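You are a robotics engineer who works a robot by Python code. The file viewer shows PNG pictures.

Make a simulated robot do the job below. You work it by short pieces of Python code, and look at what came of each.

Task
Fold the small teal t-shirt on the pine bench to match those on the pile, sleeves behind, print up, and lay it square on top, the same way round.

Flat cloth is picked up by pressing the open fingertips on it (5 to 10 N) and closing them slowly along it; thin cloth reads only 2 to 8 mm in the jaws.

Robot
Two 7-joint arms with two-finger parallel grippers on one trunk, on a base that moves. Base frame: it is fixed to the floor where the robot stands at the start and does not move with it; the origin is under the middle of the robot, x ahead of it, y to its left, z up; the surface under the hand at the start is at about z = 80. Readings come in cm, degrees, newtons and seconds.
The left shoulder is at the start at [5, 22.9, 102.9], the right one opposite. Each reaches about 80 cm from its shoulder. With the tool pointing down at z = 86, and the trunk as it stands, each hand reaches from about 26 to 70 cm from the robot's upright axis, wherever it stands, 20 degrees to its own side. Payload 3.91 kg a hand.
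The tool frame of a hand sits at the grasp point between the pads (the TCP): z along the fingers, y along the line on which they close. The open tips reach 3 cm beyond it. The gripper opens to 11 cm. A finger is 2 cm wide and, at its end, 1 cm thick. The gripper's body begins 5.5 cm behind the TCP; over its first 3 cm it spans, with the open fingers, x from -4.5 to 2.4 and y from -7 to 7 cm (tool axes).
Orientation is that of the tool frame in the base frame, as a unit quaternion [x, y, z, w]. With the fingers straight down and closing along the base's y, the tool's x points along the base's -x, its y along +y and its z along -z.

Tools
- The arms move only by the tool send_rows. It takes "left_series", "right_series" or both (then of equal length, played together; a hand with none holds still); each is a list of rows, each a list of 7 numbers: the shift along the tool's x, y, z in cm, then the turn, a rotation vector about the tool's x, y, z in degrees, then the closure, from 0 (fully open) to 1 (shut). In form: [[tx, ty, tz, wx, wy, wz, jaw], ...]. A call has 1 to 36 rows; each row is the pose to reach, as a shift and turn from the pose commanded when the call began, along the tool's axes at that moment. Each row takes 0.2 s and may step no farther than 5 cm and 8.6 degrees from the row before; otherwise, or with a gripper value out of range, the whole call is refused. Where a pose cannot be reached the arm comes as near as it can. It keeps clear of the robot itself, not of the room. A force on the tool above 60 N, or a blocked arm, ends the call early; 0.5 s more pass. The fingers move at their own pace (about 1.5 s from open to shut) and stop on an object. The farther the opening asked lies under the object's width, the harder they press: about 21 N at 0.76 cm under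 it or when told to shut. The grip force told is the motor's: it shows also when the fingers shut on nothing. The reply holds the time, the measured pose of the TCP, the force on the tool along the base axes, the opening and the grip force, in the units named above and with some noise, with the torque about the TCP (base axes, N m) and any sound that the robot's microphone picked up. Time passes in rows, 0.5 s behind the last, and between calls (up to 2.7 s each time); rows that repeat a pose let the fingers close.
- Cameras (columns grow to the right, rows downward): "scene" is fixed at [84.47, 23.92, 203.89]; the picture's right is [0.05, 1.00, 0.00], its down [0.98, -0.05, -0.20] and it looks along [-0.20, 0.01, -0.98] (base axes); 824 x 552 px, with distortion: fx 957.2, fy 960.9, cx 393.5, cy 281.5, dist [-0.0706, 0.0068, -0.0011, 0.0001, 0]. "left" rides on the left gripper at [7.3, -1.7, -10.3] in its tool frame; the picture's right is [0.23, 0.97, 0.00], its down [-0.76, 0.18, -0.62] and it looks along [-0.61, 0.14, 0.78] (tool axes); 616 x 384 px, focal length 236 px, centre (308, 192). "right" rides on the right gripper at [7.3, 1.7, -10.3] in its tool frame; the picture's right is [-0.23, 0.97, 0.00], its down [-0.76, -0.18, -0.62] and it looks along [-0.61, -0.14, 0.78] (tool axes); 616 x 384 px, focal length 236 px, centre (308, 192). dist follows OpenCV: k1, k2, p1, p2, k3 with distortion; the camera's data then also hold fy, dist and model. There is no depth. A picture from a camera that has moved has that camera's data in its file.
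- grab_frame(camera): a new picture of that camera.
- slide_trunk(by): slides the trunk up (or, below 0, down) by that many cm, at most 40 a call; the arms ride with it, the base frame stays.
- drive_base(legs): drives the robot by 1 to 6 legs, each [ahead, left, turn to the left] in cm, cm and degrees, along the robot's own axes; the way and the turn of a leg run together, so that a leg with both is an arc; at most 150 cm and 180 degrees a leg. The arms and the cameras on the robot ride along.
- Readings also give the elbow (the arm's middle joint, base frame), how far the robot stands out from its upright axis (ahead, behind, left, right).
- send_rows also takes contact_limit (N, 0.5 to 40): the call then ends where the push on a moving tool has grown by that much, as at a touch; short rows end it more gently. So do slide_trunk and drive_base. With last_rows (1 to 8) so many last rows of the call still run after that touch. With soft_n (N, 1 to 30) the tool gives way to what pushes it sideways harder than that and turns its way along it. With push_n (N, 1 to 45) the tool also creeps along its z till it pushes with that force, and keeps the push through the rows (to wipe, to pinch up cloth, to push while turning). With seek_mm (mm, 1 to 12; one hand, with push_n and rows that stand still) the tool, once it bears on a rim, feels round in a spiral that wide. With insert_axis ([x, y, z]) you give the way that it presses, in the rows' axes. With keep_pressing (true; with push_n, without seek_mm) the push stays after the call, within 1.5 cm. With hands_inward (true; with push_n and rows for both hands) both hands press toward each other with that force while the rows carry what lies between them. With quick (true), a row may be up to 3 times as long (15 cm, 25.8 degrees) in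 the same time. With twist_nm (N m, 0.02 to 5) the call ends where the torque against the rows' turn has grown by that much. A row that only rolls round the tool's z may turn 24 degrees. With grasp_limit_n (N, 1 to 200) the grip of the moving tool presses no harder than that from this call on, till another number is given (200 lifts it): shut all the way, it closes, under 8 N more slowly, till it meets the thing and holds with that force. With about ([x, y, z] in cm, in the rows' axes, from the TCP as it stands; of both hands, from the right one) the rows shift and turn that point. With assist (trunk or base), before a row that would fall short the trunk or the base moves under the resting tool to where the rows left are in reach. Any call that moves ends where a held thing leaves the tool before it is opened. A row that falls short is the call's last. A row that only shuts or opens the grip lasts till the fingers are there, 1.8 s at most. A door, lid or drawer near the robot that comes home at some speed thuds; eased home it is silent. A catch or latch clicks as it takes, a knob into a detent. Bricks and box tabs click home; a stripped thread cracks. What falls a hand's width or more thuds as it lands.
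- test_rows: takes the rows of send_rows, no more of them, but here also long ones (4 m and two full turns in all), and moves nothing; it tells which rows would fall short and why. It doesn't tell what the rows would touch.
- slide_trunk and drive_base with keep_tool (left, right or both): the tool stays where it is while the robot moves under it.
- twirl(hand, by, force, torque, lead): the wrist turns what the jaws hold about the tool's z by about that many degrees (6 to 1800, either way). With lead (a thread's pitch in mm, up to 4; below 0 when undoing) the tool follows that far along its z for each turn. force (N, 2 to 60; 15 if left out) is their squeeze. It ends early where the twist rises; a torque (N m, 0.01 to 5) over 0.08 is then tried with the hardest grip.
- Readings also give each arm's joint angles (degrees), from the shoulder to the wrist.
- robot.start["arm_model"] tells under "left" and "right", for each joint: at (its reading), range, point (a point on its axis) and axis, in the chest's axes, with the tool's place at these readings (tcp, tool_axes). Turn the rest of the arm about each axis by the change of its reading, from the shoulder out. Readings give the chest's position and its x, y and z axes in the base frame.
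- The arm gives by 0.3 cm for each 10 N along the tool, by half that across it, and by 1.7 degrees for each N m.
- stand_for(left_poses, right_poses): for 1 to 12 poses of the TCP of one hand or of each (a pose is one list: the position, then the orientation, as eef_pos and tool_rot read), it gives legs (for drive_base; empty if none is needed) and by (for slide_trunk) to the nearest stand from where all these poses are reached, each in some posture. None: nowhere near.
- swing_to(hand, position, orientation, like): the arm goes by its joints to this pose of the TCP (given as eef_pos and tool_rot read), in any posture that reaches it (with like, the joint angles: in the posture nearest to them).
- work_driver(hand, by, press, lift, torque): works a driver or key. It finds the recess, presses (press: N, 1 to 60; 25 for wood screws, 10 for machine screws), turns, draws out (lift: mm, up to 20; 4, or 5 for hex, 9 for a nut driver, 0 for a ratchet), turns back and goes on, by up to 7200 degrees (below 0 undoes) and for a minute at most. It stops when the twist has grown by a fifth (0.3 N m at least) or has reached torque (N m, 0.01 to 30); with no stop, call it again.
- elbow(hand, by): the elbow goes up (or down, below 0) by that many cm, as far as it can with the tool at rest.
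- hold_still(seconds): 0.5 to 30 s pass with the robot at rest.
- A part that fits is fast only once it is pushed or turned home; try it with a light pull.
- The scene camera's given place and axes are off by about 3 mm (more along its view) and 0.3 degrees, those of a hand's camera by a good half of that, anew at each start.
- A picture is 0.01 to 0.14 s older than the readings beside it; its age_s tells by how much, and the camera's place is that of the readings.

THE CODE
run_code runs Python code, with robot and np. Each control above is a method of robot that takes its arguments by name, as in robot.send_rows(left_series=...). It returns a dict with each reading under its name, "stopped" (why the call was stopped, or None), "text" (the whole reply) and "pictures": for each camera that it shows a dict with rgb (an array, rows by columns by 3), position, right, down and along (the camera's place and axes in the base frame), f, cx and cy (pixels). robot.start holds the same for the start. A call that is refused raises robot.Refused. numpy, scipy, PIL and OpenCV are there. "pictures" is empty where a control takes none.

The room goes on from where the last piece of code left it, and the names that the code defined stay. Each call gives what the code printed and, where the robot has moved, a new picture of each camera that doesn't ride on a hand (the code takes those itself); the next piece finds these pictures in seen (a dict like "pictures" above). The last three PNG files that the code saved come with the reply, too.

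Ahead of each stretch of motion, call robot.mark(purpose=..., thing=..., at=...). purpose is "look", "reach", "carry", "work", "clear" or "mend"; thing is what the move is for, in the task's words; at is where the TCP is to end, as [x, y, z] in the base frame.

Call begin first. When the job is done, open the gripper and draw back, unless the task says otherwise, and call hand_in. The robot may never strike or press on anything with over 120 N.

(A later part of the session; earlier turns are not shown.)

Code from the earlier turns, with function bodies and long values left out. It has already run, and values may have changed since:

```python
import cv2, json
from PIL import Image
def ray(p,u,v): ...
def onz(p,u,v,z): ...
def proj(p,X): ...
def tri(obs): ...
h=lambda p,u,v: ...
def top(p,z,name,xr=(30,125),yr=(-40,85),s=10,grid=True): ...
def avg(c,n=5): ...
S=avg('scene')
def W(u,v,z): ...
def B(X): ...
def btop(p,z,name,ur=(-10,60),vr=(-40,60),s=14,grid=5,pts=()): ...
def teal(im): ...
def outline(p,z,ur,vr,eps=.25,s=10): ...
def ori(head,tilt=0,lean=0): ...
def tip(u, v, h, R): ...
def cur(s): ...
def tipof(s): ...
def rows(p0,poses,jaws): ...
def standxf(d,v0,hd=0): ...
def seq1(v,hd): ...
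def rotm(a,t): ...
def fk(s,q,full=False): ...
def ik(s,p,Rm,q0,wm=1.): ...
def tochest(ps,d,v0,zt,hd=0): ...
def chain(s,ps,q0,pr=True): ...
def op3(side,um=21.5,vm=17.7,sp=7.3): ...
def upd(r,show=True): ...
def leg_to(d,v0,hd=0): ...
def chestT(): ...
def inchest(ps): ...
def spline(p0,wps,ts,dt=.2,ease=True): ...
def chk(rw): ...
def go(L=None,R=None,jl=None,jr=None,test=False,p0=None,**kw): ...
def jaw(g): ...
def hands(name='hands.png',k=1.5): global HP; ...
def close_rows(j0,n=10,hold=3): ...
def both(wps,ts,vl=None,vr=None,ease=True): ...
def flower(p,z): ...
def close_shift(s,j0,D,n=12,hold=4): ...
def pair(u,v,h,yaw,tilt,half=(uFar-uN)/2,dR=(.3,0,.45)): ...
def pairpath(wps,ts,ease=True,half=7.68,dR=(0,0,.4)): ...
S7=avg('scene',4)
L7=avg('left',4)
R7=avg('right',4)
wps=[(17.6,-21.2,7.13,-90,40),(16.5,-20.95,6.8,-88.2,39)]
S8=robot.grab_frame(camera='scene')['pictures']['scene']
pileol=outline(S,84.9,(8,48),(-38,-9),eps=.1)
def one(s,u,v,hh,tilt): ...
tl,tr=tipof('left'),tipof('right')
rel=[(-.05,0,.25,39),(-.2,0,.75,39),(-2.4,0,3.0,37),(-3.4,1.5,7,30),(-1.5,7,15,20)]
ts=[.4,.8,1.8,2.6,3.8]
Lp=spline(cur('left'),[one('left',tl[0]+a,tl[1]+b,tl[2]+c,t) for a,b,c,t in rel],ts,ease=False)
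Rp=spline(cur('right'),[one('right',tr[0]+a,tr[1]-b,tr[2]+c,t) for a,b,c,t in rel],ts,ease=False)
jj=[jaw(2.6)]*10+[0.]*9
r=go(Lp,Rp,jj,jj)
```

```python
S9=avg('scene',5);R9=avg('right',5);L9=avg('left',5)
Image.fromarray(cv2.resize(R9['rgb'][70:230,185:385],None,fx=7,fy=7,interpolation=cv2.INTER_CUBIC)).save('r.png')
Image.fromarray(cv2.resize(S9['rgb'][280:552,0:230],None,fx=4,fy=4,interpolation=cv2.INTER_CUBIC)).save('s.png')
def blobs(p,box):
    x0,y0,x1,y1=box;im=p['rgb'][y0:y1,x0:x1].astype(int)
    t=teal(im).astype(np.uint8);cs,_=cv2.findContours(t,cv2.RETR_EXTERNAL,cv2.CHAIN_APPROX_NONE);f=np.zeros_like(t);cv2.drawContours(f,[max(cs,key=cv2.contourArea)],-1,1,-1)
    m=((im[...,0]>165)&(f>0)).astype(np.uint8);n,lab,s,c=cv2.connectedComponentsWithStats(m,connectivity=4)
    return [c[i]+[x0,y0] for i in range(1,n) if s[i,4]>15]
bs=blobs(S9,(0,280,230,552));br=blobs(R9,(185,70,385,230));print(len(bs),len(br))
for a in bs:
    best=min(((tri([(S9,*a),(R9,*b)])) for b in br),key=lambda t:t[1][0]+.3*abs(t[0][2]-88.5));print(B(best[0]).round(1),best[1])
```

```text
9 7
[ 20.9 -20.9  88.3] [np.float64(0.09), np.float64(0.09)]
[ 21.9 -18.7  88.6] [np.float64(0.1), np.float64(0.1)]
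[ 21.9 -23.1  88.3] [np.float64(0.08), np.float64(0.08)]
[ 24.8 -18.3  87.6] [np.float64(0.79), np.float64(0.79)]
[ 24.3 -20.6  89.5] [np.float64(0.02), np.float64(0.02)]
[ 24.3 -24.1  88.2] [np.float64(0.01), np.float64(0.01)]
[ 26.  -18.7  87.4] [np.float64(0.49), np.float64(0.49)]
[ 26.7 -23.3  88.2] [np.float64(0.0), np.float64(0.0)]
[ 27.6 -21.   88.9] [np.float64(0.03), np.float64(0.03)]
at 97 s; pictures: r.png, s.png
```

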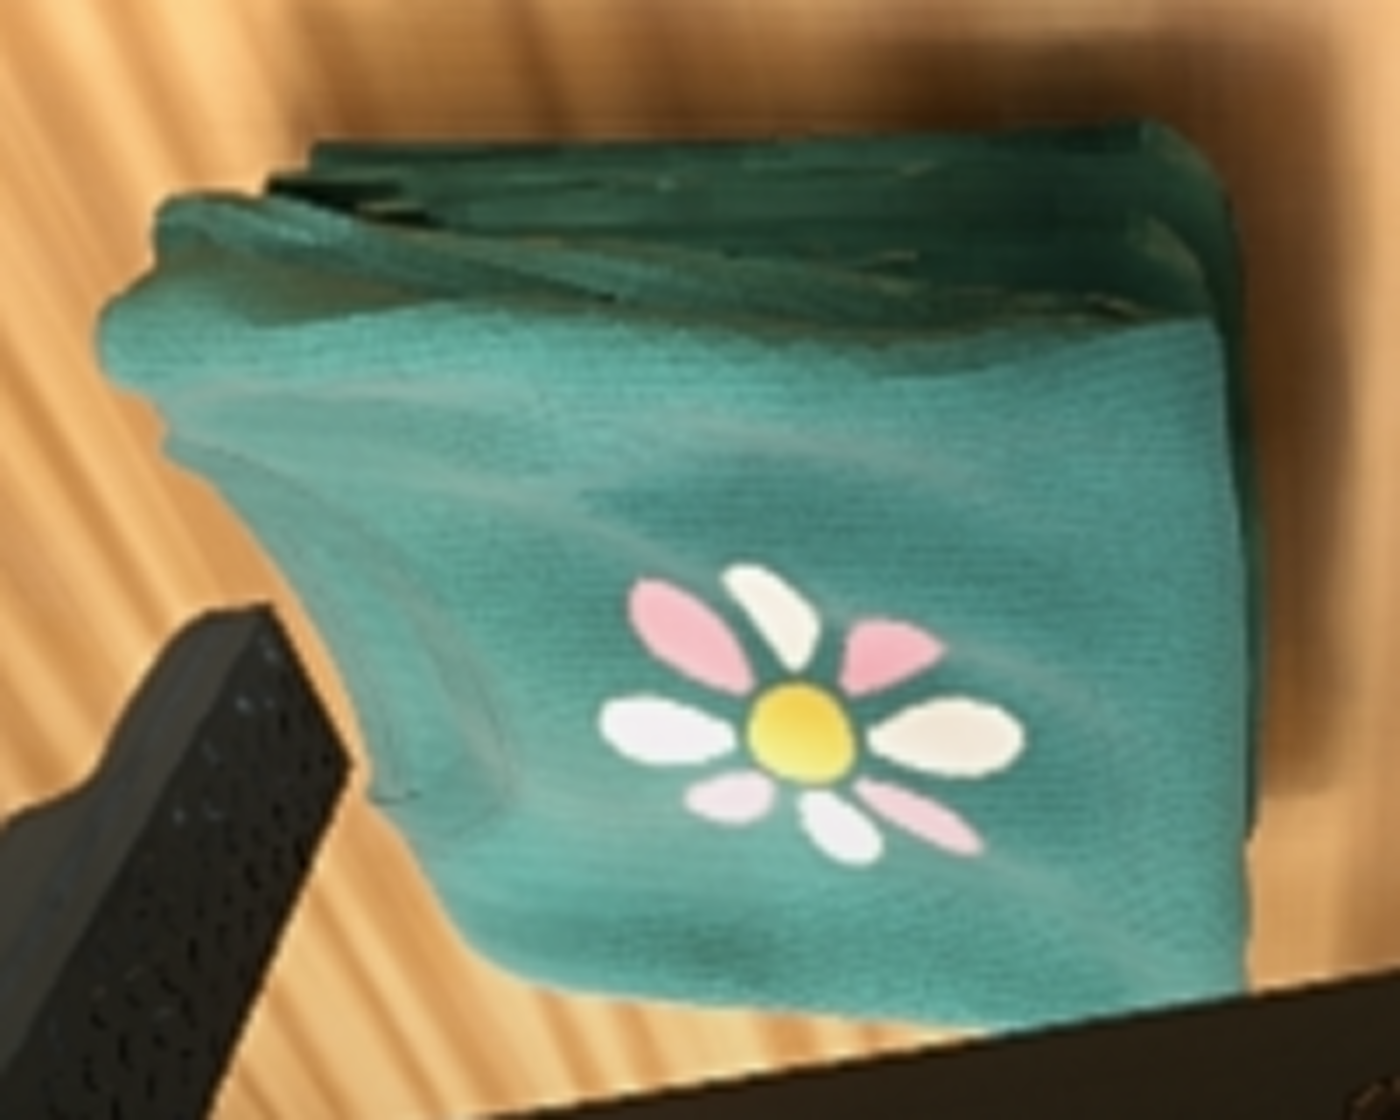

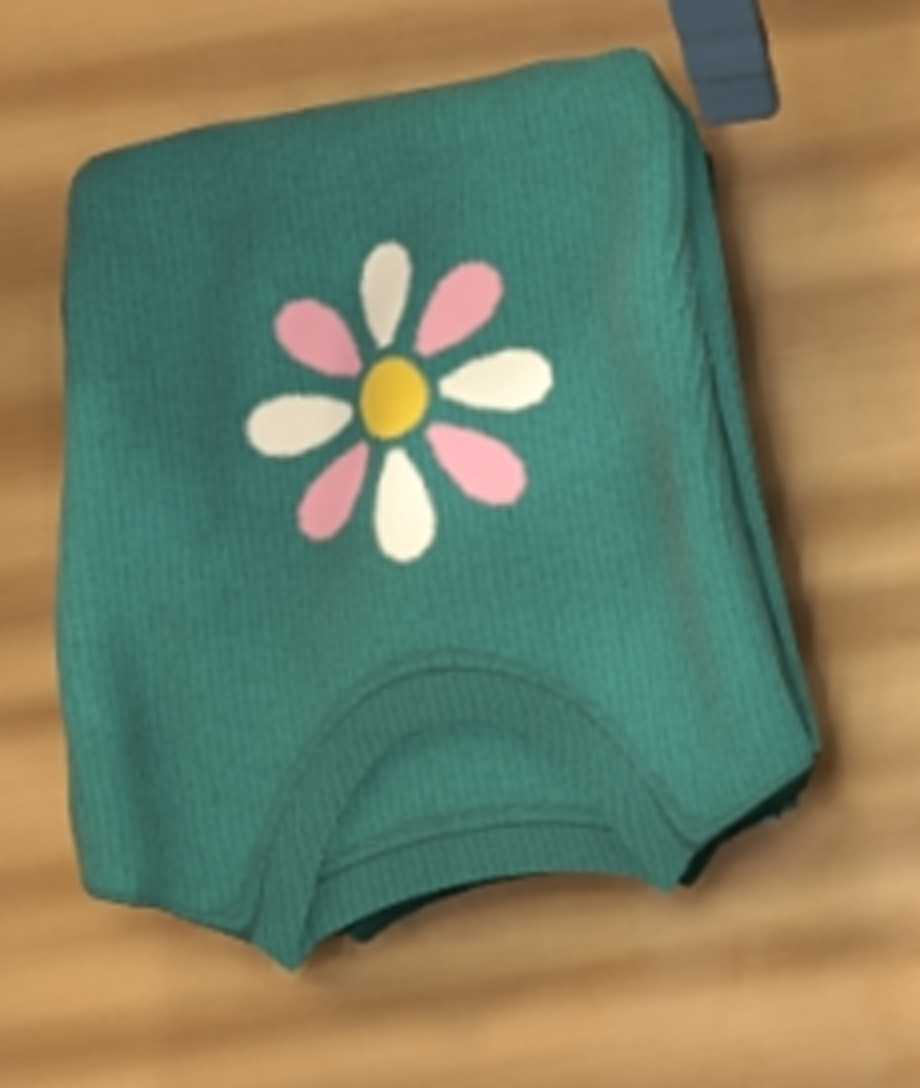

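```python
s_=lambda x,y:(S9,x/4-.375,y/4-.375+280)
r_=lambda x,y:(R9,x/7-.43+185,y/7-.43+70)
for nm,ob in{'collar tip +v':[s_(671,889),r_(368,799)],'collar tip -v':[s_(292,971),r_(163,452)],'shoulder -v':[s_(86,893),r_(100,320)],
  'shoulder +v':[s_(815,752),r_(470,950)],'fold corner -v':[s_(78,172),r_(1215,320)],'flower':[s_(395,397),r_(802,733)],
  'petal +v':[s_(500,380),r_(842,828)],'pink far +v':[s_(480,465),r_(730,797)]}.items():
    X,e=tri(ob);print(nm,B(X).round(1),e)
o=outline(S9,88,(12,48),(-38,-9.9),eps=.15);print(o.round(1).tolist())
raw=btop(S9,88,None,(8,48),(-38,-4),10,0);m=teal(raw)
raw0=btop(S,85.2,None,(8,48),(-38,-8),10,0);m0=teal(raw0)
for u in(17,20,24,28,32,36):
    a=np.where(m[(u-8)*10])[0]/10-38;b=np.where(m0[(u-8)*10])[0]/10-38;print(u,'now',a.min().round(1),a.max().round(1),'pile',b.min().round(1),b.max().round(1))
```

```text
collar tip +v [ 40.1 -15.2  86.5] [np.float64(0.02), np.float64(0.02)]
collar tip -v [ 40.4 -26.8  86.6] [np.float64(0.01), np.float64(0.01)]
shoulder -v [ 37.1 -31.7  89.3] [np.float64(0.06), np.float64(0.06)]
shoulder +v [ 37.3 -10.3  87.9] [np.float64(0.53), np.float64(0.53)]
fold corner -v [ 15.1 -30.2  87.3] [np.float64(0.12), np.float64(0.12)]
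flower [ 24.2 -20.9  88.6] [np.float64(0.1), np.float64(0.1)]
petal +v [ 24.2 -17.7  88.3] [np.float64(0.0), np.float64(0.0)]
pink far +v [ 26.7 -18.6  88.5] [np.float64(0.06), np.float64(0.06)]
[[14.8, -12.2], [14.8, -26.6], [15.1, -29.3], [15.7, -30.1], [19.1, -30.8], [24.4, -31.3], [29.0, -32.2], [35.8, -32.3], [36.8, -32.2], [37.2, -31.9], [37.7, -30.3], [39.1, -27.7], [40.3, -26.5], [39.5, -25.1], [39.5, -24.5], [39.8, -24.1], [39.2, -22.9], [38.8, -20.5], [39.0, -17.3], [40.0, -14.8], [39.8, -14.2], [39.0, -13.5], [38.6, -12.8], [38.5, -11.6], [38.1, -10.9], [36.9, -10.0], [34.4, -10.0], [27.4, -10.6], [18.5, -10.6], [17.2, -10.9]]
17 now -30.4 -8.6 pile -30.9 -12.1
20 now -30.8 -10.6 pile -30.9 -11.2
24 now -31.3 -10.6 pile -30.9 -11.3
28 now -32.0 -10.5 pile -31.0 -11.1
32 now -32.2 -10.2 pile -30.9 -11.1
36 now -32.2 -9.9 pile -30.8 -10.8
at 97 s; pictures: none, as the robot has not moved
```

Request:
hand_in()

```text
Handed in.
```

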